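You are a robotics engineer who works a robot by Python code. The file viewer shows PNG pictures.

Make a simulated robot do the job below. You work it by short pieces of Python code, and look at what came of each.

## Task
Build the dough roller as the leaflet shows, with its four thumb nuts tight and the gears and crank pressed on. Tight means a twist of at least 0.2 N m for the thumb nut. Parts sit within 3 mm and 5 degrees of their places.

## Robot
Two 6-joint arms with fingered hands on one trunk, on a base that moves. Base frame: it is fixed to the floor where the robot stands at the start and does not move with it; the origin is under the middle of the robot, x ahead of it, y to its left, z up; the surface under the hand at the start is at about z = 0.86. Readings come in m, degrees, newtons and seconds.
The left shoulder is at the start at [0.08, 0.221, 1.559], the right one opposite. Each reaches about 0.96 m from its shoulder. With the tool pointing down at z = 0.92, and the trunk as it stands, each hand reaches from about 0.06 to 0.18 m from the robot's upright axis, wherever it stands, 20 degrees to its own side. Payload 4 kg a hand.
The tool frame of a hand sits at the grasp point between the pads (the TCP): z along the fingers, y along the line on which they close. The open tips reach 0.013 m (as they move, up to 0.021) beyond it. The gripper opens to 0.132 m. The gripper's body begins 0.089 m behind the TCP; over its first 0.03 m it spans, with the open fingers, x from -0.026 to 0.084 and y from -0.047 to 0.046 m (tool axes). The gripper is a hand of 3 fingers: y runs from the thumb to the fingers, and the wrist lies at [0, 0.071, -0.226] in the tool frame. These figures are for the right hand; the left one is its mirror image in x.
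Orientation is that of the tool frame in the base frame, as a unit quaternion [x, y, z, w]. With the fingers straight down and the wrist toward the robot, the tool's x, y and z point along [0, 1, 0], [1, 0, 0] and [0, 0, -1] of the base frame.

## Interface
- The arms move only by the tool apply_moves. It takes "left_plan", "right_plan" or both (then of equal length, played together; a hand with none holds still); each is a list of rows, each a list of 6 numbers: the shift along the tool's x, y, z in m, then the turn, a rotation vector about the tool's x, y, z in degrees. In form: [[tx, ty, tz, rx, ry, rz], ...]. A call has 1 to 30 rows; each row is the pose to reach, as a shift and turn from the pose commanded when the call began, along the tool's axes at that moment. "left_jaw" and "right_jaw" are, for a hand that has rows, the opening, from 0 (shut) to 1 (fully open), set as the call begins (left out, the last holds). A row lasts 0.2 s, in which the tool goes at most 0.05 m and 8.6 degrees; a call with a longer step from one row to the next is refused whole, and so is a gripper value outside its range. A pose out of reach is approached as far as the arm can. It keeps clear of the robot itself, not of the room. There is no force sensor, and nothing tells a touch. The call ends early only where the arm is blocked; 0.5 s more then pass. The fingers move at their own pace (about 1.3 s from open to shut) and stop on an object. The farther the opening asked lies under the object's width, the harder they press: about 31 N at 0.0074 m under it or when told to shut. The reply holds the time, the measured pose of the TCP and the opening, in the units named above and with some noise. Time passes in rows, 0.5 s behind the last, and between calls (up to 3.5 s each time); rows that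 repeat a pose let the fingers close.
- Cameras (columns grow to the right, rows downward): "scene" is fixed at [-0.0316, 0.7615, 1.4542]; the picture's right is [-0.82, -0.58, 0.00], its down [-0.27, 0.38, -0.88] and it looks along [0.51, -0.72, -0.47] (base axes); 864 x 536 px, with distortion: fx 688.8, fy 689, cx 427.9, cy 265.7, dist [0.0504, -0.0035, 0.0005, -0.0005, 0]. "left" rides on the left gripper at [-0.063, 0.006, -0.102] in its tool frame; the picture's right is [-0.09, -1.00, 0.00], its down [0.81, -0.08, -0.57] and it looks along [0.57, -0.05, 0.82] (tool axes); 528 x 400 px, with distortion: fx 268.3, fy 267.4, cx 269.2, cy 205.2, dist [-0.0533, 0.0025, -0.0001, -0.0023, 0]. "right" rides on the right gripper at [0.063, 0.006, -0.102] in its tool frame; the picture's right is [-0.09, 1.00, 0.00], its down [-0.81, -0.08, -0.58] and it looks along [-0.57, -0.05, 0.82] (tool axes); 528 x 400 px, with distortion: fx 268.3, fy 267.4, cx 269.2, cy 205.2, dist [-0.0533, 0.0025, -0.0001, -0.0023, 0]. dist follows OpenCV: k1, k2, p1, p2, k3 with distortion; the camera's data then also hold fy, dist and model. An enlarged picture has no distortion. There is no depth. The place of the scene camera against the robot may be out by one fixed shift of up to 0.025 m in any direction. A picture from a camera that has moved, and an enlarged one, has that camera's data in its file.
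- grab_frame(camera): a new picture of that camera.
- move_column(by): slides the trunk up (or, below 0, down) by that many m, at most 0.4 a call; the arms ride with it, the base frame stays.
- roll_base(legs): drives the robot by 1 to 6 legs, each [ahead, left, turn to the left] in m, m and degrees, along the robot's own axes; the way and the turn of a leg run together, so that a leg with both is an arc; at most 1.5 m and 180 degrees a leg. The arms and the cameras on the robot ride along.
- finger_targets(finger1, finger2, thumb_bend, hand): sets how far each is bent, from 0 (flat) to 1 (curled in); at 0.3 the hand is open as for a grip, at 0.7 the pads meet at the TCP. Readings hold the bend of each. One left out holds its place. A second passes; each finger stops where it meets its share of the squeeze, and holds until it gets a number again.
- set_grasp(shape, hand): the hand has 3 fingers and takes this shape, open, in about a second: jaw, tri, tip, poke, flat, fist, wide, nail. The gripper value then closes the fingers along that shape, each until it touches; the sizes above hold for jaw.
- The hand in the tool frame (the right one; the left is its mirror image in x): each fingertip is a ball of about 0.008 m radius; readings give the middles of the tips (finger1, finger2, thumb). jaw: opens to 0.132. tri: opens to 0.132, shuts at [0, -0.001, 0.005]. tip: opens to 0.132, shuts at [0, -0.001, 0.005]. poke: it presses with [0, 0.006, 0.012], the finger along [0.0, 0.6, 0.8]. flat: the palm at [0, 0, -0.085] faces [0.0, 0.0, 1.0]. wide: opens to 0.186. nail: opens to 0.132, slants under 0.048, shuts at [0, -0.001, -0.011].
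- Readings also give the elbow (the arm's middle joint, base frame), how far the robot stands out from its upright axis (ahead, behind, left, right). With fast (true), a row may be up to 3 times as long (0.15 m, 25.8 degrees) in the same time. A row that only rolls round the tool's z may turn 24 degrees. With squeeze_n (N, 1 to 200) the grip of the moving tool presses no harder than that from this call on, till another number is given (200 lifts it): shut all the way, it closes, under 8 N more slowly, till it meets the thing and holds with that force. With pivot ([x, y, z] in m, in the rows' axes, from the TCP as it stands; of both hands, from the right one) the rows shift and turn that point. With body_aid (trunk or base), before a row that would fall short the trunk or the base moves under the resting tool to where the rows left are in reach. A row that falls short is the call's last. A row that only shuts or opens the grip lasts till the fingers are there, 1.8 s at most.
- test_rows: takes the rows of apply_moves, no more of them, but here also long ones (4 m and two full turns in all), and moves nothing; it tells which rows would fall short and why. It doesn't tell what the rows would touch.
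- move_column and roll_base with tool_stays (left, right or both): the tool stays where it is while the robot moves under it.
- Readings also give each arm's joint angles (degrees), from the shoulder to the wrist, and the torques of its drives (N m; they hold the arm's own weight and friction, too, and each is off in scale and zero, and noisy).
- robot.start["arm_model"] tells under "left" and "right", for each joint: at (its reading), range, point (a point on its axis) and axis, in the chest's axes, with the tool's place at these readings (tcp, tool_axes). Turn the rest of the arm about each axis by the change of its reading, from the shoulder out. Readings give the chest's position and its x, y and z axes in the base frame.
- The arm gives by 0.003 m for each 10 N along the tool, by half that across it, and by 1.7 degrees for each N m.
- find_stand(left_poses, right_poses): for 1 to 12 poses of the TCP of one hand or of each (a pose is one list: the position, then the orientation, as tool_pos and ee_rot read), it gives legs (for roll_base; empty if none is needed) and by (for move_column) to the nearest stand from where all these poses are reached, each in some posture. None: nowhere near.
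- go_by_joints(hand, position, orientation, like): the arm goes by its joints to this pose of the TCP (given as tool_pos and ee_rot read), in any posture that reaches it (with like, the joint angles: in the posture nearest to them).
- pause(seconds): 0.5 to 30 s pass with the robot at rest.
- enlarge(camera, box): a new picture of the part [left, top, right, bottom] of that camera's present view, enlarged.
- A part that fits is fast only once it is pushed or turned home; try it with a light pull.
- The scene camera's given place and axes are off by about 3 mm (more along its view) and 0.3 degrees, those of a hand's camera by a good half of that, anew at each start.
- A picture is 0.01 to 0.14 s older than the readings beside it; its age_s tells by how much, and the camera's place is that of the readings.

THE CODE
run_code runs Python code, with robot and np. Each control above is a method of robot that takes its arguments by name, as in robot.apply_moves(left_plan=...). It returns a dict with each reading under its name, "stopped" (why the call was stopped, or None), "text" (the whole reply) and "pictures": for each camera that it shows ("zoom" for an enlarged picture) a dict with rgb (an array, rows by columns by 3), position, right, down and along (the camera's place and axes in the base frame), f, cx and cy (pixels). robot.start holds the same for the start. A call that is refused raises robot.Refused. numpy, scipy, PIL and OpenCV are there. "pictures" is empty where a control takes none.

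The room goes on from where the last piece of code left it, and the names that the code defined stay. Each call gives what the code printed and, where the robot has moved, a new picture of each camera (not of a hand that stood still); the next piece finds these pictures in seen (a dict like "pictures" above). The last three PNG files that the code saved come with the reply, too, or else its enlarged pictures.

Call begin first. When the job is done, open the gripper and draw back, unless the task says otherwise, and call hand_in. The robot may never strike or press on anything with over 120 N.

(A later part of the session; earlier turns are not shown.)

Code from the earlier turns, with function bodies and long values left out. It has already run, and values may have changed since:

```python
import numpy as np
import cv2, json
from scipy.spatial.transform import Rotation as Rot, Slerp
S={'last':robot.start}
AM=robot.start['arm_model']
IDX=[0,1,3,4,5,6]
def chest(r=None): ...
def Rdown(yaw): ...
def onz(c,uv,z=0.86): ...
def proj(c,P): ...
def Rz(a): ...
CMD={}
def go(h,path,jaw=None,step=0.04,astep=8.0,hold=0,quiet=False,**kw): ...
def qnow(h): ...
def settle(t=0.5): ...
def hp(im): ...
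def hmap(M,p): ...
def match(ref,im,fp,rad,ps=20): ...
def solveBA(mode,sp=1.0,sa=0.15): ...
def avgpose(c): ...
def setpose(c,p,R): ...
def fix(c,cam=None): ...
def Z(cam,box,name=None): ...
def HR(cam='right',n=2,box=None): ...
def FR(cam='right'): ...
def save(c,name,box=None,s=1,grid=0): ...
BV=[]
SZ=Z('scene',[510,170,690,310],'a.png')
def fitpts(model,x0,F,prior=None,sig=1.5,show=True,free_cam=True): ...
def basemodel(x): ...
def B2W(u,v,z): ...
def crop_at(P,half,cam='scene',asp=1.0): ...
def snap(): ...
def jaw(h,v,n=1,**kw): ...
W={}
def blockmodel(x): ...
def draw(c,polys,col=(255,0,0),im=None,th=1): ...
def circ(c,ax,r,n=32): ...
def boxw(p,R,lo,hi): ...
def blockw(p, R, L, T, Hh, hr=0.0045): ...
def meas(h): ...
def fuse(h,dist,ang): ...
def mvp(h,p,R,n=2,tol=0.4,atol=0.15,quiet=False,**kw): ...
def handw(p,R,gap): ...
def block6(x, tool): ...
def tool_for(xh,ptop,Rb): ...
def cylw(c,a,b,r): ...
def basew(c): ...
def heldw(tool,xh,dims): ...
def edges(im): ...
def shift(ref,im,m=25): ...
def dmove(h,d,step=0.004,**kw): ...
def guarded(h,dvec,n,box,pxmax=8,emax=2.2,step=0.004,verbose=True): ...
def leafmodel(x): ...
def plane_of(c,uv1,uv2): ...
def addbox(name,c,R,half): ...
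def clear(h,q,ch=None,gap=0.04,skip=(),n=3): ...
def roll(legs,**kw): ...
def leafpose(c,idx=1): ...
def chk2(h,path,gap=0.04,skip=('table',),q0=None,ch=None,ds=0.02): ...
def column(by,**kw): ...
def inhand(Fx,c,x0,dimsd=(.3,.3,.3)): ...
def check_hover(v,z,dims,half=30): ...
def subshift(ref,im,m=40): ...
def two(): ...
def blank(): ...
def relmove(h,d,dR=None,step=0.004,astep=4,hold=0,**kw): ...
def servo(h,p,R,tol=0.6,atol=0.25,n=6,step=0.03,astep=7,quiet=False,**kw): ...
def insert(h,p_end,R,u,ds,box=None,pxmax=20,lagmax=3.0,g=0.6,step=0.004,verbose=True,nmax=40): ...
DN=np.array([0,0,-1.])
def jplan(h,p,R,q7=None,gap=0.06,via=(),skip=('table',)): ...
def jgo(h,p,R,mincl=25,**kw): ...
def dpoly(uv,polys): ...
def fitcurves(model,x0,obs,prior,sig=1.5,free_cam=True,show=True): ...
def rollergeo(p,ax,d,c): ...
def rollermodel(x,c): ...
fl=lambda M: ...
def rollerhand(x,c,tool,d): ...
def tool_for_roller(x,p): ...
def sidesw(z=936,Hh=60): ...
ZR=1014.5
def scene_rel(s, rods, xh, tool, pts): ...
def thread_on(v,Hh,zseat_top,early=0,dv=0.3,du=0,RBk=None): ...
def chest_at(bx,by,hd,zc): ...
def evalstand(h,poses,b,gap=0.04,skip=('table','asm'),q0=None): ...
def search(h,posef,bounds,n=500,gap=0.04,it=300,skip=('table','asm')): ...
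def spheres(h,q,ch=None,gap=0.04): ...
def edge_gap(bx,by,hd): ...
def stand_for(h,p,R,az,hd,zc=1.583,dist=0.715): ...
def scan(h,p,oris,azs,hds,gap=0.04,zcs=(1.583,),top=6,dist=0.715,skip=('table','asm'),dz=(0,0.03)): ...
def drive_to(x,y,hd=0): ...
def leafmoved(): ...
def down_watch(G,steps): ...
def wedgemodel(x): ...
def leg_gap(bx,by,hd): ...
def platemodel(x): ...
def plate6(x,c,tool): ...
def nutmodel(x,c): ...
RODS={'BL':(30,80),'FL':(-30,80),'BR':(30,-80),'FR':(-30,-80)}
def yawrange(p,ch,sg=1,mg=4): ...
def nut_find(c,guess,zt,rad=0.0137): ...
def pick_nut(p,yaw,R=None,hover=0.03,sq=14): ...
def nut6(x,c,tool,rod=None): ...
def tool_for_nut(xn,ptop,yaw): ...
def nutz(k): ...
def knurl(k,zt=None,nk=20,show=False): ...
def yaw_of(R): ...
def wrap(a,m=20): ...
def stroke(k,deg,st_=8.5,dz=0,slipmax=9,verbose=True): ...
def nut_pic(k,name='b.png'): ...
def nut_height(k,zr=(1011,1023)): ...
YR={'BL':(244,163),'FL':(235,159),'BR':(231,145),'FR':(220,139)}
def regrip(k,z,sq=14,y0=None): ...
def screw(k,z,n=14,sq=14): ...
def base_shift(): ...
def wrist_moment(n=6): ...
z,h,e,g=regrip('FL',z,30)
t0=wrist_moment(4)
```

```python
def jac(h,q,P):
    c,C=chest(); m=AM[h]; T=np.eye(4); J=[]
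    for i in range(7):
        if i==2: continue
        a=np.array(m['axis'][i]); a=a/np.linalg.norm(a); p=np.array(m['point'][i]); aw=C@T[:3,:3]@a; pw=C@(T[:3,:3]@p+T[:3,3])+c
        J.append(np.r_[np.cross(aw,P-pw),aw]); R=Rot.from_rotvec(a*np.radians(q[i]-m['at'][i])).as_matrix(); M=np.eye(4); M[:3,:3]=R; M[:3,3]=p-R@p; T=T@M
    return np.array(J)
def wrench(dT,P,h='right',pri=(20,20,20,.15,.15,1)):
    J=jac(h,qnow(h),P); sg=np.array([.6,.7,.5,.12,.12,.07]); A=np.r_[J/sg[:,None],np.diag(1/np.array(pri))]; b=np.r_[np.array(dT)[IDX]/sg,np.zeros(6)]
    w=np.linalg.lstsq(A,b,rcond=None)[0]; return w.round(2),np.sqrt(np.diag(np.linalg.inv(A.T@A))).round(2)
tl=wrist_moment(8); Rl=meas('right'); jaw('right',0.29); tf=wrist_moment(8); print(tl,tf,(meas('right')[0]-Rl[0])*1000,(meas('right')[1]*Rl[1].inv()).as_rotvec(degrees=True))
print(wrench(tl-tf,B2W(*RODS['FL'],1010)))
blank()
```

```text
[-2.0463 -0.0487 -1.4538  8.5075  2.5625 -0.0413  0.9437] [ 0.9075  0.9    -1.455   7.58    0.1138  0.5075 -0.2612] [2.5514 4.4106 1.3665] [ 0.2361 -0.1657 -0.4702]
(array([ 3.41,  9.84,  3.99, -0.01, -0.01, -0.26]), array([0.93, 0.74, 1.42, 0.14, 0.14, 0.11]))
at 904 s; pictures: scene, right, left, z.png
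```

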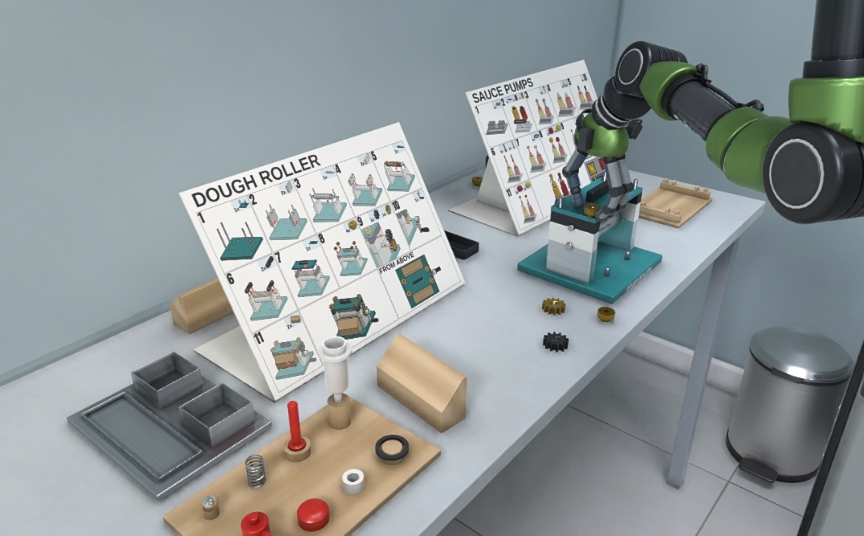

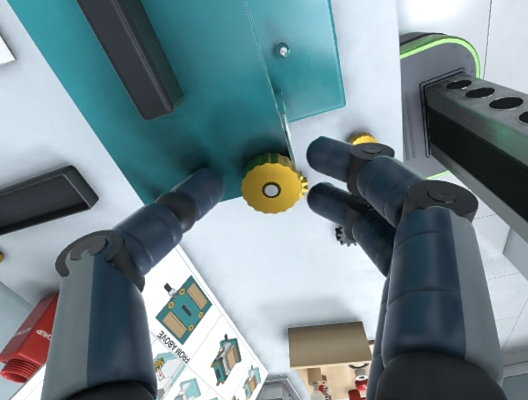

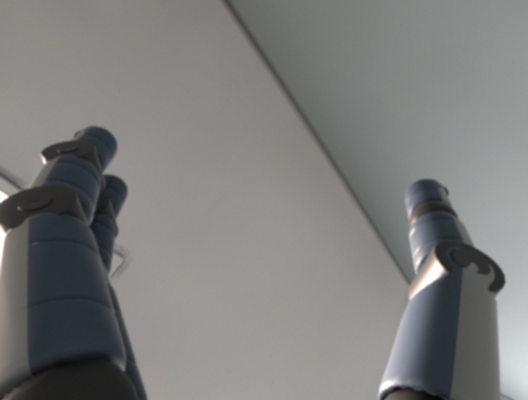

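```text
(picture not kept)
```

```python
def stroke2(k,deg,st_=6,ns=4):
    C=B2W(*RODS[k],0); p0,R0=meas('right'); CMD['right']=(p0,R0); ph=knurl(k,nk=18)[0]; slip=0; n=int(round(deg/st_)); out=[]
    for i in range(1,n+1):
        Q=Rz(-deg*i/n); p=C+Q.apply(p0-C); go('right',(p,Q*R0),quiet=True,astep=8.55); T=wrist_moment(ns); pm,Rm=meas('right'); ph2,a,cen=knurl(k,nk=18); slip+=wrap(ph2-ph); ph=ph2
        out.append(dict(T=T,q=qnow('right'),lag=wrap(yaw_of(Rm)-yaw_of(Q*R0),360),turn=deg*i/n+slip,cen=cen[:2],J=jac('right',qnow('right'),B2W(*RODS[k],1010))))
    return out
def wr2(J,dT,pri=(20,20,20,.1,.1,1)):
    sg=np.array([.5,.6,.4,.08,.08,.05]); A=np.r_[J/sg[:,None],np.diag(1/np.array(pri))]; return np.linalg.lstsq(A,np.r_[np.array(dT)[IDX]/sg,np.zeros(6)],rcond=None)[0]
def ungrip_start(k,z,y0):
    jaw('right',0.29); C=B2W(*RODS[k],0); p,Rm=meas('right'); CMD['right']=(p,Rm); ym=yaw_of(Rm); tg=lambda y:(C+[0,0,(z+0.7)/1000]-Rdown(y).apply([0,0.002,0]),Rdown(y))
    go('right',[tg(y) for y in np.linspace(ym,y0,int(abs(y0-ym)/8)+2)[1:]],quiet=True,astep=8.55); servo('right',*tg(y0),n=3,tol=0.8,atol=0.5,quiet=True)
ungrip_start('FL',1014.4,232); dry=stroke2('FL',48)
ungrip_start('FL',1014.4,232); jaw('right',0,squeeze_n=200); wet=stroke2('FL',48)
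for d,w in zip(dry,wet): print('dry turn %.1f | nut turned %.1f lag %.2f'%(d['turn'],w['turn'],w['lag']-d['lag']),'cen',w['cen'].round(1),'wrench',wr2(w['J'],w['T']-d['T']).round(2))
blank()
```

```text
dry turn 0.1 | nut turned 10.9 lag 0.57 cen [-3.2 -0.3] wrench [-1.9  -3.35  2.21 -0.    0.01 -0.18]
dry turn 0.9 | nut turned 16.6 lag 0.78 cen [-3.2 -0.3] wrench [-1.77 -3.36  6.   -0.01 -0.01 -0.19]
dry turn 1.1 | nut turned 20.4 lag 0.45 cen [-3.1 -0.1] wrench [-0.79 -3.37  1.67  0.01  0.01 -0.25]
dry turn 12.7 | nut turned 25.8 lag 1.02 cen [-3.1 -0.2] wrench [-1.08 -2.93  1.38  0.02 -0.01 -0.29]
dry turn 19.6 | nut turned 31.5 lag 0.72 cen [-3.1 -0.3] wrench [-3.19 -4.23  1.61 -0.01 -0.01 -0.34]
dry turn 20.3 | nut turned 38.0 lag 0.01 cen [-4.5 -0.2] wrench [-3.83  2.64  0.68 -0.01 -0.01  0.14]
dry turn 19.8 | nut turned 41.5 lag 0.43 cen [-4.4  0.2] wrench [-1.84 -0.67  3.2   0.   -0.03 -0.06]
dry turn 20.6 | nut turned 47.8 lag 0.04 cen [-4.6  3.3] wrench [-8.79  3.69 -0.03 -0.02  0.01 -0.11]
at 957 s; pictures: scene, right, z.png
```

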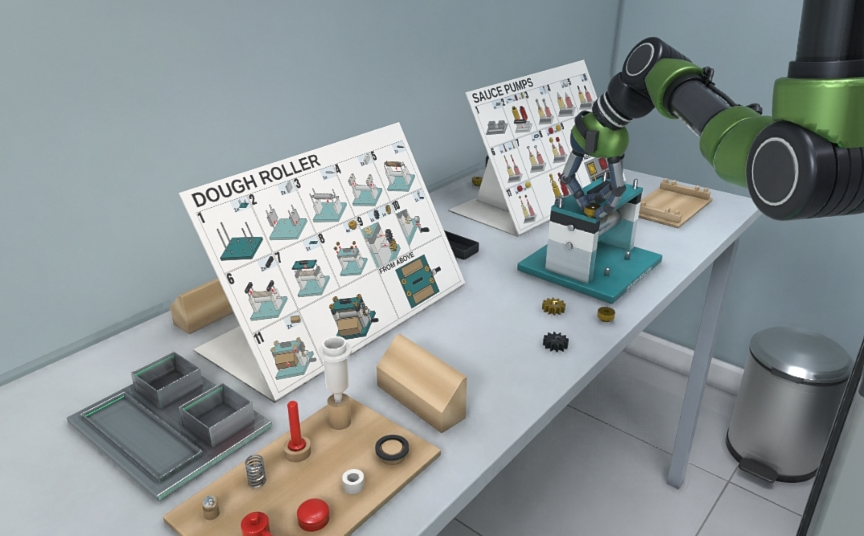

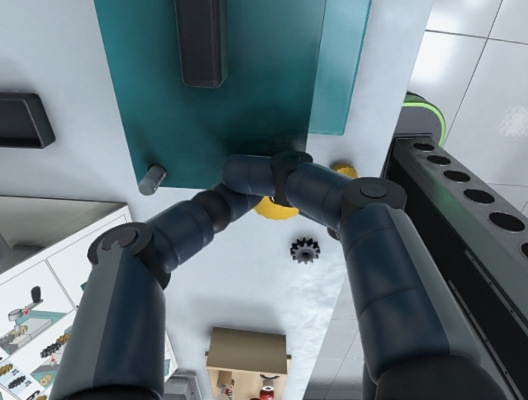

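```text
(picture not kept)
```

```python
print(S['last']['right_finger_gap'],S['last']['right_fingertips'])
jaw('right',0.3); settle(); print(S['last']['right_finger_gap'],(meas('right')[0]-B2W(*RODS['FL'],1014))*1000)
relmove('right',[0,0,0.02]); print(base_shift(),nut_height('FL')); nut_pic('FL')
```

```text
0.0121 [[0.012, -0.009, -0.0047], [-0.0123, 0.0187, 0.0062], [-0.0004, -0.0092, 0.0002]]
0.0409 [ 2.5294 -0.8417  0.9069]
[[0.6000000238418579, 0.0], [-0.10000000149011612, -0.10000000149011612], [0.10000000149011612, 0.6000000238418579]] (np.float64(1014.2), 0.66, np.float64(7.0))
at 961 s; pictures: scene, right, b.png
```

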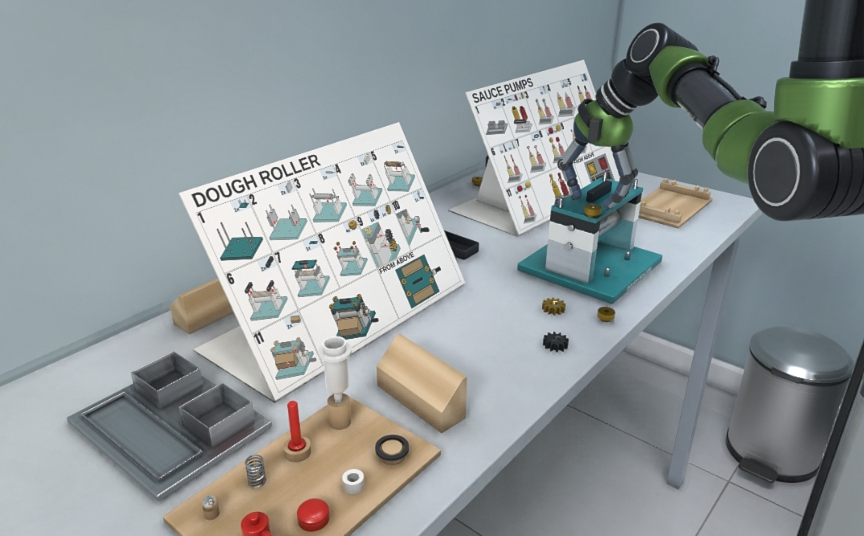

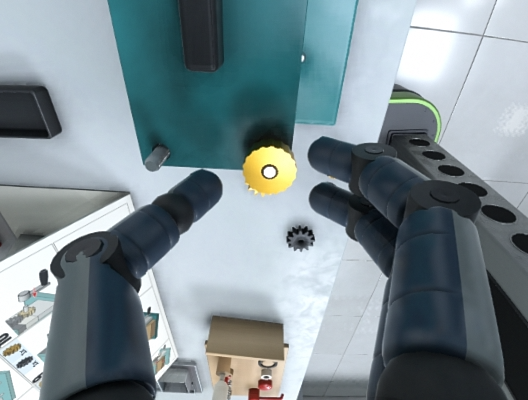

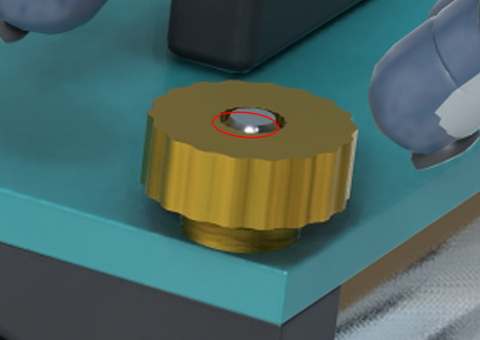

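```python
def knurl_s(k,zt=1014.8,show=False):
    u,v=RODS[k]; s=crop_at(B2W(u,v,1010),22); C=B2W(u,v,0); d=s['position']-C; az=np.arctan2(d[1],d[0]); th=az+np.radians(np.arange(-62,62,0.5)); f=s['rgb'].astype(np.float32); vals=[]
    for z in np.arange(zt-7.5,zt-2.4,0.7):
        uv=(proj(s,C+np.c_[0.0135*np.cos(th),0.0135*np.sin(th),np.full(len(th),z/1000)])+[5,0]).astype(np.float32); vals.append(cv2.remap(f,uv[None,:,0],uv[None,:,1],1)[0])
    v_=np.mean(vals,0); yel=((np.minimum(v_[:,0],v_[:,1]*1.3)-v_[:,2])/(v_.sum(1)+30)>0.12).astype(float); w=cv2.erode(yel[None],np.ones((1,13)))[0]
    g=np.log(v_[:,:2].sum(1)+10); from scipy.ndimage import gaussian_filter1d as gf
    hp_=g-gf(g*w,22)/(gf(w,22)+1e-6); z=np.sum(w*np.sin(18*th)*hp_)*1j+np.sum(w*np.cos(18*th)*hp_); z/=w.sum()+1e-6
    return np.degrees(np.angle(z))/18,round(abs(z),3),round(w.mean(),2)
def tighten(k,z=1014.4,deg=28,st_=4,y0=None,ns=3,dry=None):
    y0=y0 or YR[k][0]-5; C=B2W(*RODS[k],0); n=int(round(deg/st_))
    def run(grip):
        ungrip_start(k,z,y0); ph=knurl_s(k)[0]; turn=0; out=[]
        if grip:
            jaw('right',0,squeeze_n=200); p2=knurl_s(k)[0]; turn-=wrap(p2-ph); ph=p2
        p0,R0=meas('right'); CMD['right']=(p0,R0)
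        for i in range(1,n+1):
            Q=Rz(-deg*i/n); go('right',(C+Q.apply(p0-C),Q*R0),quiet=True); T=wrist_moment(ns); pm,Rm=meas('right'); p2,a,wm=knurl_s(k); turn-=wrap(p2-ph); ph=p2
            cen=knurl(k,nk=18)[2] if grip else np.zeros(3)
            out.append(dict(T=T,lag=wrap(yaw_of(Rm)-yaw_of(Q*R0),360),turn=turn,a=(a,wm),cen=cen[:2],J=jac('right',qnow('right'),B2W(*RODS[k],1010))))
            if cen[0]<-3.9: break
        if grip: jaw('right',0.29); p2=knurl_s(k)[0]; print('after release %.1f'%(turn-wrap(p2-ph)))
        return out
    dry=dry or run(False); wet=run(True)
    for i,(d,w) in enumerate(zip(dry,wet)): print(' hand %d: dry %.1f nut %.1f lag %.2f'%(deg*(i+1)/n,d['turn'],w['turn'],w['lag']-d['lag']),w['a'],'cen',w['cen'].round(1),'F',wr2(w['J'],w['T']-d['T'])[:3].round(0),'twist %.2f'%-wr2(w['J'],w['T']-d['T'])[5])
    return dry
DRY={}
relmove('right',[0,0,-0.012])
DRY['FL']=tighten('FL'); print(base_shift(),nut_height('FL')); blank()
```

```text
after release 15.8
 hand 4: dry -0.5 nut -3.8 lag 0.02 (np.float64(0.046), np.float64(0.71)) cen [0.4 0.8] F [-2.  1.  2.] twist 0.15
 hand 8: dry -1.2 nut -1.0 lag 0.44 (np.float64(0.062), np.float64(0.73)) cen [0.3 0.8] F [ 1. -1.  2.] twist 0.17
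 hand 12: dry -0.7 nut 2.0 lag 0.44 (np.float64(0.061), np.float64(0.73)) cen [0.3 0.7] F [ 1. -0.  6.] twist 0.28
 hand 16: dry -0.7 nut 6.6 lag 0.11 (np.float64(0.054), np.float64(0.74)) cen [0.2 0.8] F [ 3. -0.  4.] twist 0.24
 hand 20: dry -0.7 nut 9.2 lag 0.49 (np.float64(0.059), np.float64(0.73)) cen [0.3 0.7] F [ 2. -1.  6.] twist 0.21
 hand 24: dry -1.4 nut 12.9 lag 0.66 (np.float64(0.066), np.float64(0.73)) cen [0.5 0.7] F [ 1. -0.  3.] twist 0.27
 hand 28: dry -1.6 nut 16.8 lag 0.74 (np.float64(0.067), np.float64(0.72)) cen [0.5 0.5] F [-1. -2.  3.] twist 0.29
[[0.5, 0.0], [-0.10000000149011612, -0.10000000149011612], [0.10000000149011612, 0.5]] (np.float64(1014.2), 0.65, np.float64(7.0))
at 1001 s; pictures: scene, right, z.png
```

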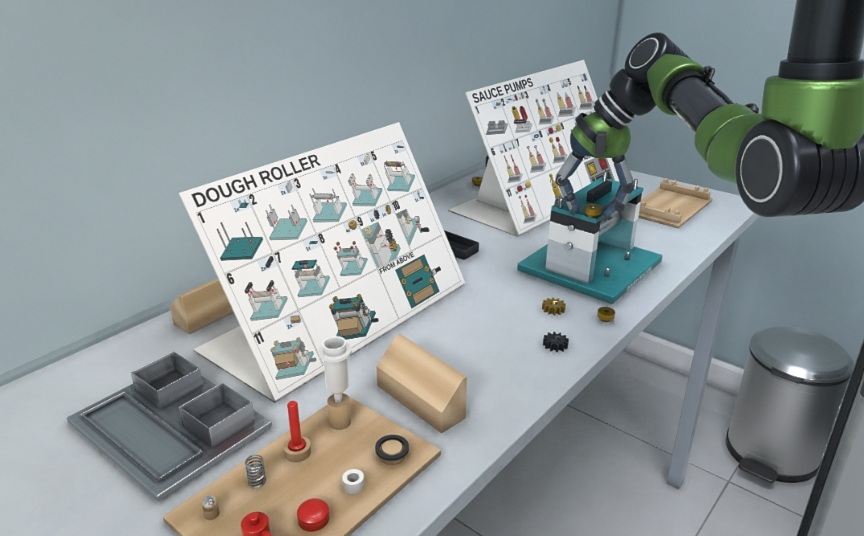

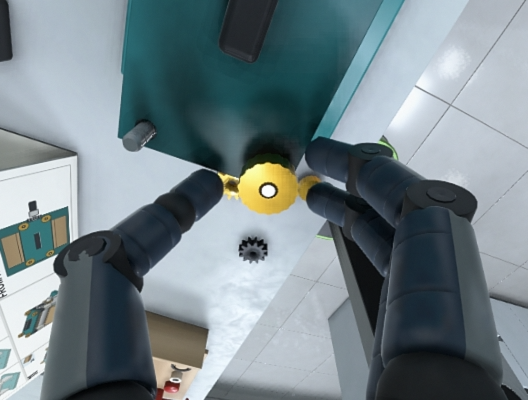

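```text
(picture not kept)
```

```python
def tighten2(k,z=1014.3,deg=28,st_=4,y0=None,ns=3):
    import io,contextlib
    b=io.StringIO()
    with contextlib.redirect_stdout(b): d=tighten(k,z,deg,st_,y0,ns,DRY.get(k))
    DRY[k]=d; L=b.getvalue().strip().split('\n'); rows=[l for l in L if l.startswith(' hand')]
    g=lambda l,key:float(l.split(key)[1].split()[0])
    print(k,L[0],'| nut',[g(l,' nut ') for l in rows],'twist',[g(l,'twist ') for l in rows],'lag/1.7 %.2f'%(np.mean([g(l,' lag ') for l in rows[2:] or rows])/1.7),rows[-1].split('cen')[1].split('twist')[0],[l for l in L if '!!' in l])
    return float(L[0].split()[-1]) if L[0].startswith('after') else None,np.mean([g(l,'twist ') for l in rows[2:] or rows])
for i in range(3): tighten2('FL')
print(base_shift(),nut_height('FL')); blank()
```

```text
FL after release 4.9 | nut [0.5, 1.5, 1.8, 0.0, 4.5, 5.9, 6.9] twist [0.04, -0.06, 0.17, 0.23, 0.25, 0.41, 0.33] lag/1.7 0.28  [-2.7 -0.7] F [-2.  3.  4.]  []
FL after release 19.9 | nut [13.6, 18.2, 21.5, 22.4, 22.5, 20.9, 21.7] twist [0.19, 0.27, 0.23, 0.2, 0.18, 0.29, 0.35] lag/1.7 0.21  [-2.4 -0.4] F [-3.  4.  4.]  []
FL after release 20.9 | nut [11.4, 18.1, 21.3, 24.9, 25.9, 27.8, 21.7] twist [0.2, 0.15, 0.26, 0.12, 0.04, 0.25, 0.27] lag/1.7 0.14  [-1.9 -0.1] F [0. 7. 5.]  []
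[[0.6000000238418579, 0.0], [-0.0, -0.10000000149011612], [0.10000000149011612, 0.6000000238418579]] (np.float64(1014.2), 0.62, np.float64(7.0))
at 1068 s; pictures: scene, z.png
```

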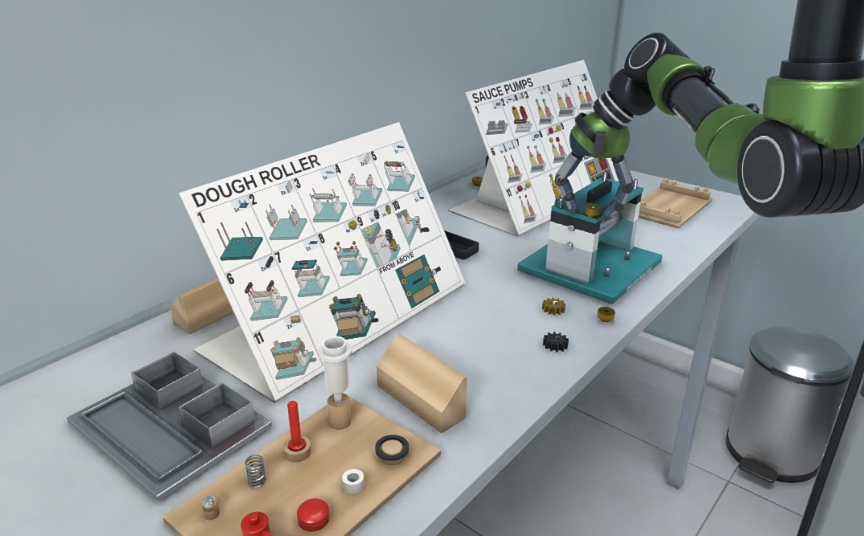

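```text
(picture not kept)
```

```python
relmove('right',[0,0,0.06],step=0.015)
nut2=onz(BV[1],(962,668),0.8755); gg=onz(W['i'],(704,191),0.8717); print(nut2,gg)
R=Rdown(190); path=[((0.30,-0.15,1.06),Rdown(195)),(np.r_[nut2[:2],0.94],R)]
e_,cl,q=chk2('right',path+[(np.r_[nut2[:2],0.876],R)],gap=0.036)
def hover_nut(k):
    y=YR[k][0]-7; T1=(B2W(*RODS[k],ZR+16.3+15),Rdown(y)); p,R=meas('right'); CMD['right']=(p,R)
    path=[(np.r_[p[:2],1.07],R),(T1[0]+[0,0,0.02],T1[1]),T1]
    e_,cl,q=chk2('right',path,gap=0.02)
    if e_>0.5: return None,None
    go('right',path,step=0.025); servo('right',*T1,n=2)
    c2=Z('right',[205,110,325,230],'a.png'); s1=crop_at(B2W(*RODS[k],1028),25); save(s1,'b.png',(150,0,750,538)); return c2,s1
if e_<0.5 and cl>3:
    CMD['right']=meas('right'); go('right',path,jaw=0.27)
    if pick_nut(nut2,190): c2,s1=hover_nut('BL')
```

```text
[ 0.2798 -0.1627  0.8755] [ 0.363  -0.1415  0.8717]
   [ 0.3  -0.15  1.06] q [ 38. -32.   0. 135.  31. -78. 129.] err 0.0 margin 12 clear (44, 'asm', 'tip')
   [ 0.28  -0.163  0.94 ] q [ 44. -33.   0. 116.  36. -62. 115.] err 0.0 margin 14 clear (36, 'asm', 'cam')
   [ 0.28  -0.163  0.876] q [ 44. -30.   0. 103.  40. -54. 108.] err 0.0 margin 34 clear (28, 'asm', 'cam')
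!! ["right hand out of reach, approached as far as the arm can: row 3 (row 3: the arm would meet the robot's body; short by 0.035 m and 2.0 degrees)"] None
right p [ 0.32   -0.1787  1.0646] x [ 0.303 -0.953 -0.   ] y [-0.953 -0.303  0.003] z [-0.003 -0.    -1.   ] gap 0.0365 q [42.1, -25.7, 0.0, 132.7, 33.5, -84.7, 124.6]
t 1070.6 stopped None base [0.0079, 0.1575, 0.6] chest [0.012, 0.1582, 1.581]
!! ["right hand out of reach, approached as far as the arm can: row 1 (row 1: the arm would meet the robot's body; short by 0.025 m and 1.0 degrees)"] None
right p [ 0.32   -0.1802  1.0625] x [ 0.303 -0.953 -0.001] y [-0.953 -0.303  0.006] z [-0.006 -0.001 -1.   ] gap 0.0365 q [42.0, -25.7, 0.0, 132.6, 33.4, -84.5, 124.6]
t 1071.2 stopped None base [0.0079, 0.1576, 0.6] chest [0.0118, 0.1584, 1.581]
nut [ 0.2806 -0.1619  0.8755] 0.86 [0.8 0.8 0. ]
!! ["right hand out of reach, approached as far as the arm can: row 1 (row 1: the arm would meet the robot's body; short by 0.005 m and 1.0 degrees)"] None
right p [ 0.3196 -0.18    1.0628] x [ 0.303 -0.953  0.002] y [-0.953 -0.303  0.003] z [-0.002 -0.003 -1.   ] gap 0.0365 q [42.1, -25.7, 0.0, 132.6, 33.4, -84.5, 124.6]
t 1071.5 stopped None base [0.0079, 0.1576, 0.6] chest [0.0113, 0.1589, 1.581]
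[ 37.5591 -17.5581 186.9693] [0.83, -1.16, -1.92, 7.19, 0.34, 0.3, -0.24]
gap 0.0
0.0
   [ 0.32  -0.177  1.07 ] q [ 41. -25.   0. 133.  33. -85. 126.] err 0.0 margin 14 clear (53, 'asm', 'tip')
   [ 0.41  -0.237  1.066] q [  41.   -1.    0.  111.   43. -110.   99.] err 0.0 margin 5 clear (35, 'asm', 'tip')
   [ 0.41  -0.237  1.046] q [  41.   -1.    0.  109.   42. -108.   96.] err 0.0 margin 6 clear (15, 'asm', 'tip')
right at [ 0.4122 -0.2373  1.0469] err mm [ 2.7 -0.1  1.1] deg [ 0.   0.  -0.2] gap 0.0 q [41.0, -1.8, 0.0, 109.6, 42.0, -107.8, 96.3]
right at [ 0.4083 -0.2377  1.0448] off [-1.3 -0.5 -1. ] 0.45 n 2 gap 0.0 q [41.7, -2.2, 0.0, 109.6, 42.5, -108.1, 95.4]
at 1079 s; pictures: scene, right, c.png, a.png, b.png
```

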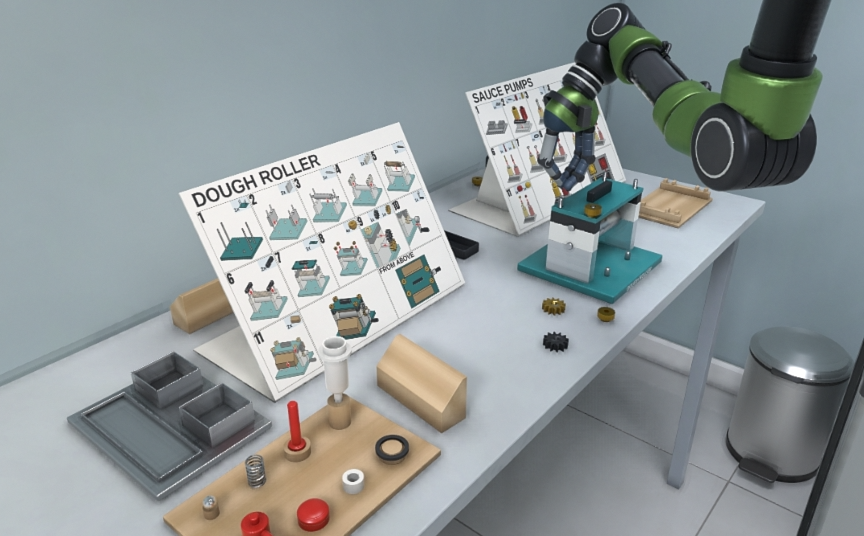

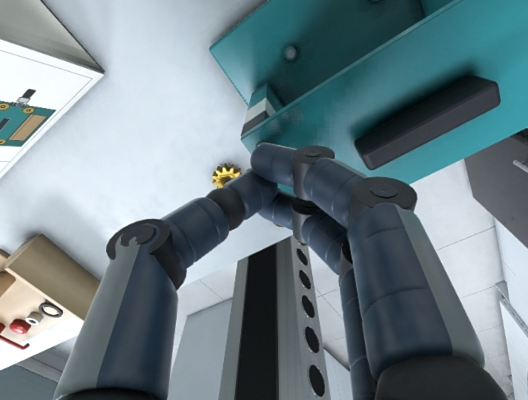

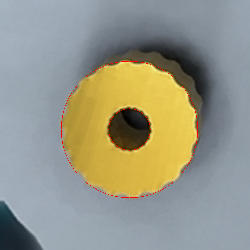

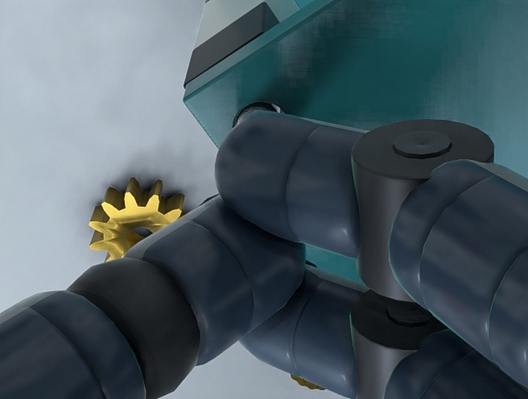

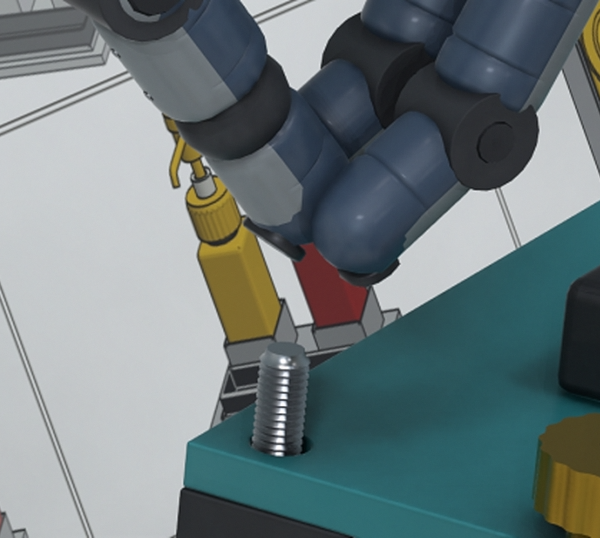

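```python
_go=go
class Short(Exception): pass
def go(*a,**k):
    if not _go(*a,**k): raise Short('move fell short')
    return True
jaw('right',0.27); relmove('right',[0,0,0.025])
drive_to(-0.09,0.12)
YR={'BL':(260,172),'FL':(253,170),'BR':(243,153),'FR':(233,149)}
for k in RODS: r=yawrange(B2W(*RODS[k],1018),chest()); YR[k]=(r[-1]-3,r[0]+2)
print(YR); DRY={}
nut2=np.array([0.2806,-0.1619,0.8755]); R=Rdown(190); path=[((0.30,-0.15,1.06),Rdown(195)),(np.r_[nut2[:2],0.94],R)]
e_,cl,q=chk2('right',path+[(np.r_[nut2[:2],0.876],R)],gap=0.036)
if e_<0.5 and cl>3:
    CMD['right']=meas('right'); go('right',path,jaw=0.27)
    if pick_nut(nut2,190): c2,s1=hover_nut('BL')
```

```text
edge 0.387 leg 0.62
None [] [-0.0904, 0.1191, 0.9] [0.584, 0.29, 0.464, 0.526] [-0.0881, 0.1209, 1.5812]
{'BL': (259, 174), 'FL': (252, 172), 'BR': (251, 156), 'FR': (237, 152)}
   [ 0.3  -0.15  1.06] q [ 16. -19.   0. 127.  20. -74. 150.] err 0.0 margin 9 clear (39, 'asm', 'tip')
   [ 0.281 -0.162  0.94 ] q [ 19. -22.   0. 109.  23. -53. 143.] err 0.0 margin 22 clear (36, 'asm', 'cam')
   [ 0.281 -0.162  0.876] q [ 19. -20.   0.  97.  26. -44. 138.] err 0.0 margin 30 clear (27, 'asm', 'cam')
right at [ 0.2811 -0.1624  0.9404] err mm [ 0.5 -0.5  0.4] deg [-0.2 -0.   0.1] gap 0.0367 q [19.6, -22.5, 0.0, 109.8, 23.0, -53.2, 142.6]
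right at [ 0.2817 -0.1617  0.9044] off [-0.2 -0.  -1.6] 0.38 n 2 gap 0.0367 q [19.2, -21.1, 0.0, 102.9, 24.3, -48.2, 140.3]
nut [ 0.2797 -0.1614  0.8755] 0.76 [-0.9  0.5  0. ]
[-1.0744  0.0766 -0.3278] [-0.02, 1.12, -1.09, 6.38, 0.13, 0.51, -0.22]
gap 0.0203
0.0203
   [ 0.281 -0.16   1.07 ] q [ 18. -21.   0. 131.  18. -74. 153.] err 0.0 margin 16 clear (31, 'asm', 'cam')
   [ 0.41  -0.237  1.066] q [  28.   12.    0.   96.   42. -109.   95.] err 0.0 margin 6 clear (35, 'asm', 'tip')
   [ 0.41  -0.237  1.046] q [  28.   11.    0.   94.   42. -107.   93.] err 0.0 margin 7 clear (15, 'asm', 'tip')
right at [ 0.4129 -0.2382  1.0476] err mm [ 3.4 -1.   1.8] deg [0.1 0.2 0.2] gap 0.0202 q [28.0, 10.9, 0.0, 94.3, 41.9, -107.9, 92.9]
right at [ 0.4085 -0.2375  1.0458] off [-1.  -0.3 -0. ] 0.28 n 2 gap 0.0202 q [28.0, 10.2, 0.0, 95.2, 41.5, -107.7, 92.7]
at 1101 s; pictures: scene, right, left, c.png, a.png, b.png
```

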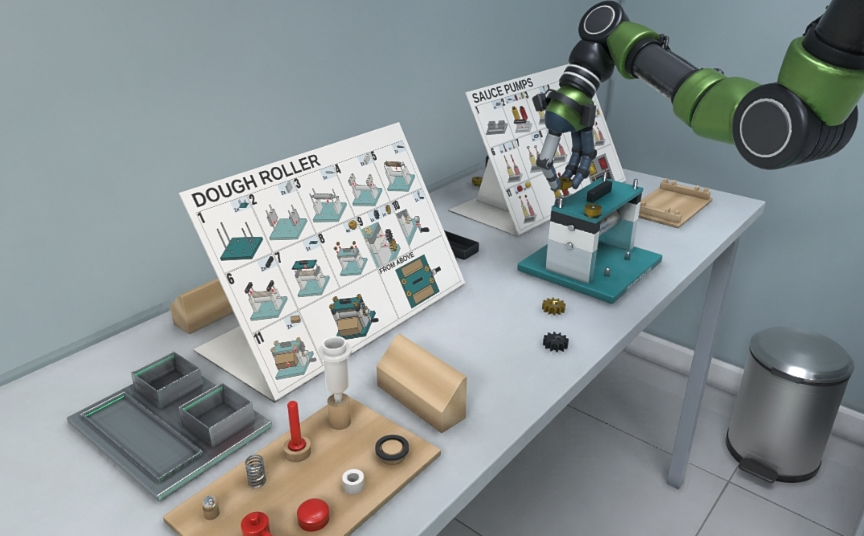

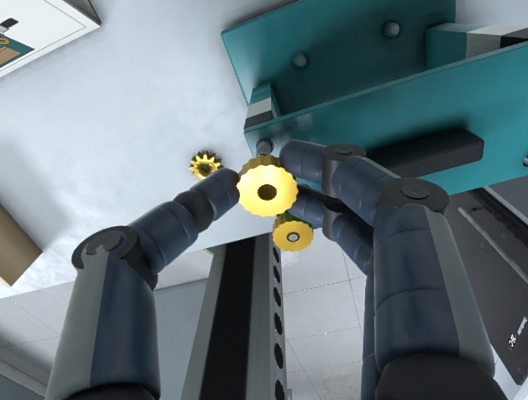

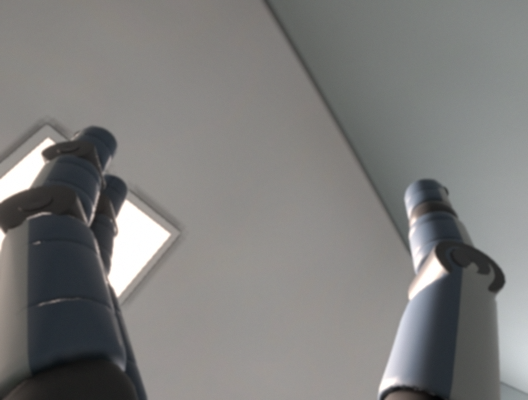

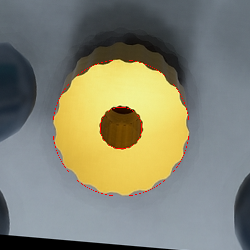

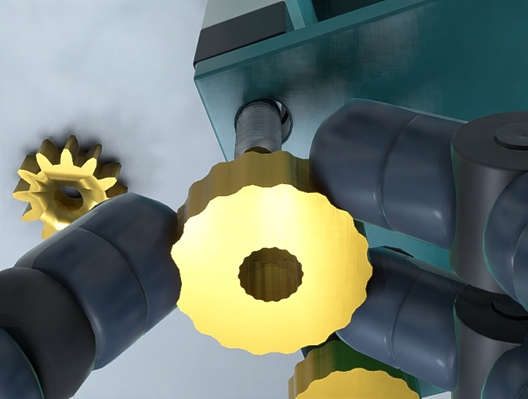

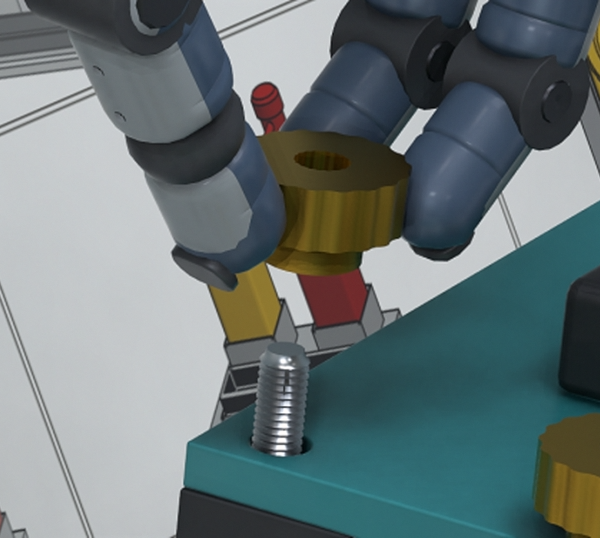

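```python
def set_nut(k,obs,c2):
    xn=fitcurves(lambda x,c:nut6(x,c,c2['tool'],RODS[k]),[0,2,0,0,0],obs,[3,3,3,5,5],sig=1.2); y=YR[k][0]-7
    servo('right',*tool_for_nut(xn,B2W(*RODS[k],ZR+16+9),y),n=3)
    T2=tool_for_nut(xn,B2W(*RODS[k],1017.3),y)
    ok=insert('right',*T2,DN,0.002,[245,165,295,210],pxmax=14,lagmax=3.5,verbose=False); rem=(meas('right')[0]-T2[0])*1000; print('on rod',ok,rem.round(1),S['last']['right_joint torques'])
    return rem[2]<2.5
def fast_stroke(k,deg,dz=-0.0003):
    C=B2W(*RODS[k],0); p0,R0=meas('right'); CMD['right']=(p0,R0); n=int(np.ceil(deg/7))
    go('right',[(C+Rz(-deg*i/n).apply(p0-C)+[0,0,dz*i/n],Rz(-deg*i/n)*R0) for i in range(1,n+1)],quiet=True,astep=8.55)
def run_down(k,first=True,z=1017.8,n=16):
    if first: fast_stroke(k,YR[k][0]-7-YR[k][1])
    hs=[]
    for i in range(n):
        z,h,e,g=regrip(k,z,16,y0=YR[k][0]); hs.append((float(h[0]),h[1]))
        if z<=1014.9 or (len(hs)>3 and hs[-4][0]-hs[-1][0]<0.25): break
        fast_stroke(k,YR[k][0]-YR[k][1])
    jaw('right',0.29); print(k,hs); return z
obs=[(c2,'c',(270,274)),(c2,'top',(171,250),(372,270),(275,355),(270,184)),(c2,'low',(262,152)),(s1,'c',(471,161)),(s1,'top',(462,130),(480,191),(561,171)),(s1,'low',(470,253)),(s1,'boss',(465,275),(511,261)),(s1,'rod',(435,349))]
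if set_nut('BL',obs,c2): z=run_down('BL')
nut_pic('BL')
```

```text
fit [-0.85  1.52 -0.21  2.74  1.01] 
 sd [0.32 0.35 0.24 0.64 0.52] rms px 0.71 max 1.6 [[-0.3, -0.2, 0.1], [0.7, 0.5, -0.5]]
right at [ 0.4114 -0.236   1.04  ] off [ 0.6 -0.   0.8] 0.39 n 3 gap 0.0202 q [26.3, 11.0, 0.0, 93.8, 38.6, -107.2, 93.6]
  guard stop
on rod False [-0.3 -0.1 11.7] [1.08, 11.22, -1.81, 6.51, 0.41, 0.08, -0.09]
at 1107 s; pictures: scene, right, b.png
```

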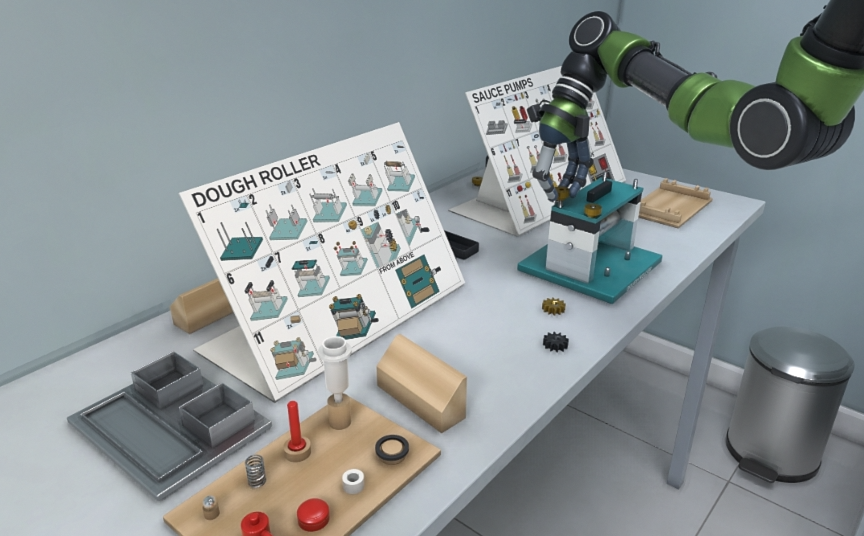

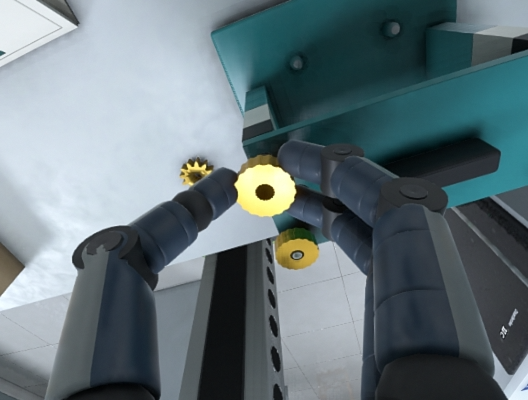

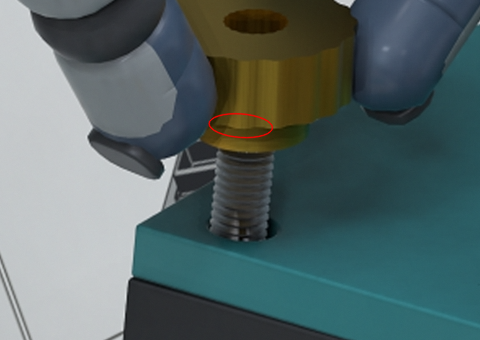

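```python
xn=np.array([-0.85,0.8,-0.2,2.7,1.0]); T2=tool_for_nut(xn,B2W(*RODS['BL'],1017.3),YR['BL'][0]-7)
ok=insert('right',*T2,DN,0.002,[245,165,295,210],pxmax=24,lagmax=3.5)
nut_pic('BL')
```

```text
rem 9.4 lat [0.1 0.5 0. ] lag -0.3 slip (17, 2, 0.5) [11.78, 7.22]
  rem 7.3 lat [-0.  -0.2  0. ] lag -0.4 slip (19, 5, 0.44) [12.04, 7.06]
  rem 6.7 lat [0.3 0.8 0. ] lag 1.0 slip (19, 2, 0.46) [11.34, 7.08]
  rem 4.1 lat [-0.5  0.8  0. ] lag 0.4 slip (18, 2, 0.35) [11.51, 6.58]
  rem 1.5 lat [-0.4  0.2  0. ] lag -0.2 slip (16, -1, 0.36) [10.93, 7.75]
  rem 1.1 lat [-0.4  0.1  0. ] lag 1.2 slip (16, 3, 0.39) [10.31, 5.55]
  rem 0.8 lat [-0.   0.1  0. ] lag 2.2 slip (15, 5, 0.4) [10.61, 5.88]
  rem 0.6 lat [0.3 0.1 0. ] lag 3.1 slip (16, 8, 0.42) [9.04, 5.47]
  rem 0.4 lat [0. 1. 0.] lag 3.8 slip (18, 12, 0.43) [7.64, 4.43]
  guard stop
at 1113 s; pictures: scene, right, b.png
```

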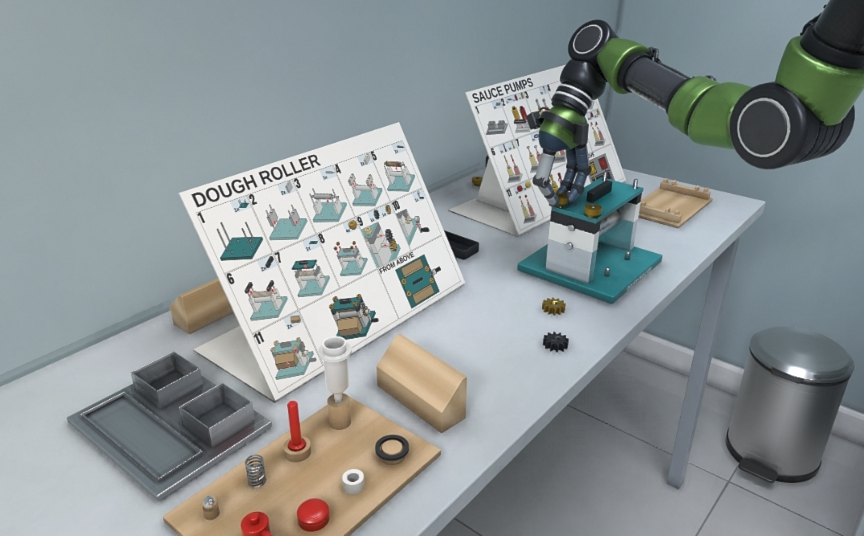

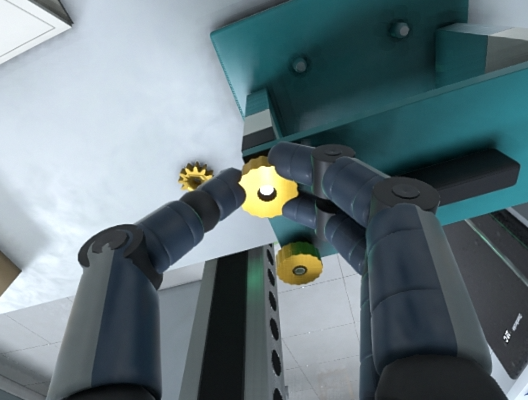

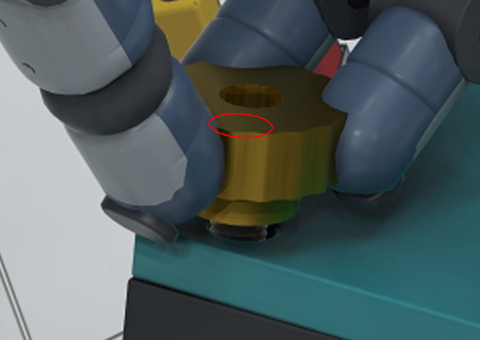

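```python
print(S['last']['right_finger_gap']); relmove('right',[0,0,0.002])
z=run_down('BL',first=False,z=1018); nut_pic('BL')
```

```text
0.0156
BL [(1017.6, 0.77), (1017.5, 0.87), (1017.2, 0.87), (1016.8, 0.81), (1016.7, 0.9), (1016.4, 0.87), (1016.1, 0.79), (1015.8, 0.84), (1015.5, 0.73), (1015.0, 0.62), (1014.7, 0.74)]
at 1223 s; pictures: scene, right, b.png
```

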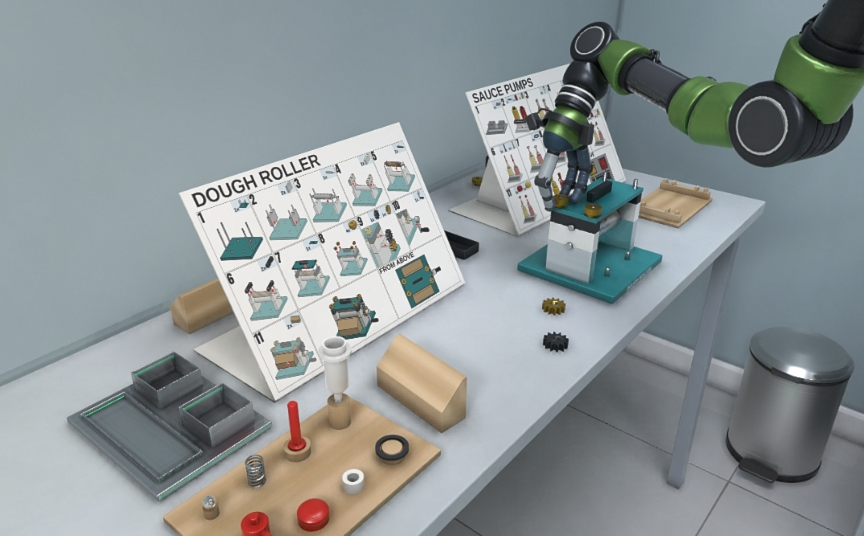

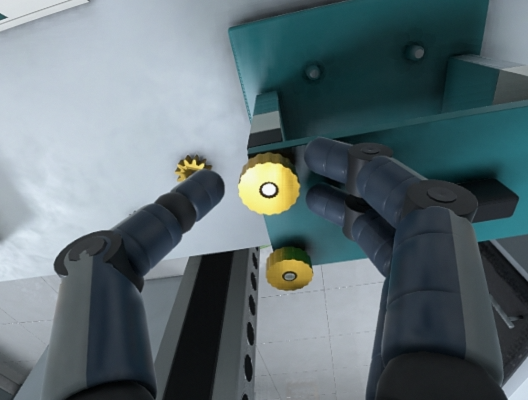

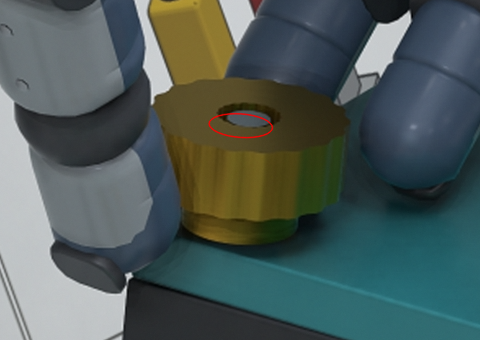

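```python
import inspect
print(meas('right'))
c=robot.grab_frame(camera='scene')['pictures']['scene']
from PIL import Image
Image.fromarray(c['rgb']).save('s.png')
```

```text
(array([ 0.4106, -0.2346,  1.0153]), Rotation.from_matrix(array([[ 0.9825, -0.1865,  0.0014],
                            [-0.1865, -0.9825, -0.0031],
                            [ 0.002 ,  0.0028, -1.    ]])))
at 1223 s; pictures: s.png
```

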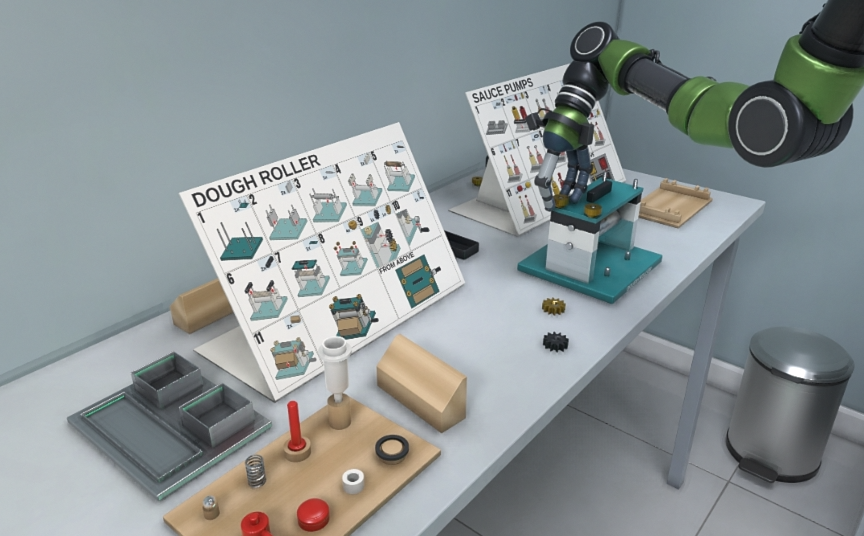

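```python
print(DRY.keys(), YR)
print(nut_height('BL'))
r=tighten2('BL',z=1014.6,deg=28,y0=230); print(r)
r=tighten2('BL',z=1014.6,deg=28,y0=230); print(r)
nut_pic('BL')
```

```text
dict_keys([]) {'BL': (259, 174), 'FL': (252, 172), 'BR': (251, 156), 'FR': (237, 152)}
(np.float64(1014.7), 0.73, np.float64(8.0))
BL after release 11.4 | nut [-10.2, -6.2, -2.0, 2.8, 6.5, 10.1, 13.7] twist [-0.04, 0.06, 0.06, -0.01, 0.09, 0.05, 0.06] lag/1.7 0.04  [-1.1  0.1] F [-1. -3.  3.]  []
(11.4, np.float64(0.05))
BL after release 29.7 | nut [5.5, 9.1, 13.1, 16.7, 21.0, 24.3, 27.8] twist [-0.01, -0.04, -0.0, 0.05, -0.04, 0.02, 0.06] lag/1.7 -0.03  [-0.8 -0.3] F [ 2. -2.  9.]  []
(29.7, np.float64(0.018))
at 1285 s; pictures: scene, right, b.png
```

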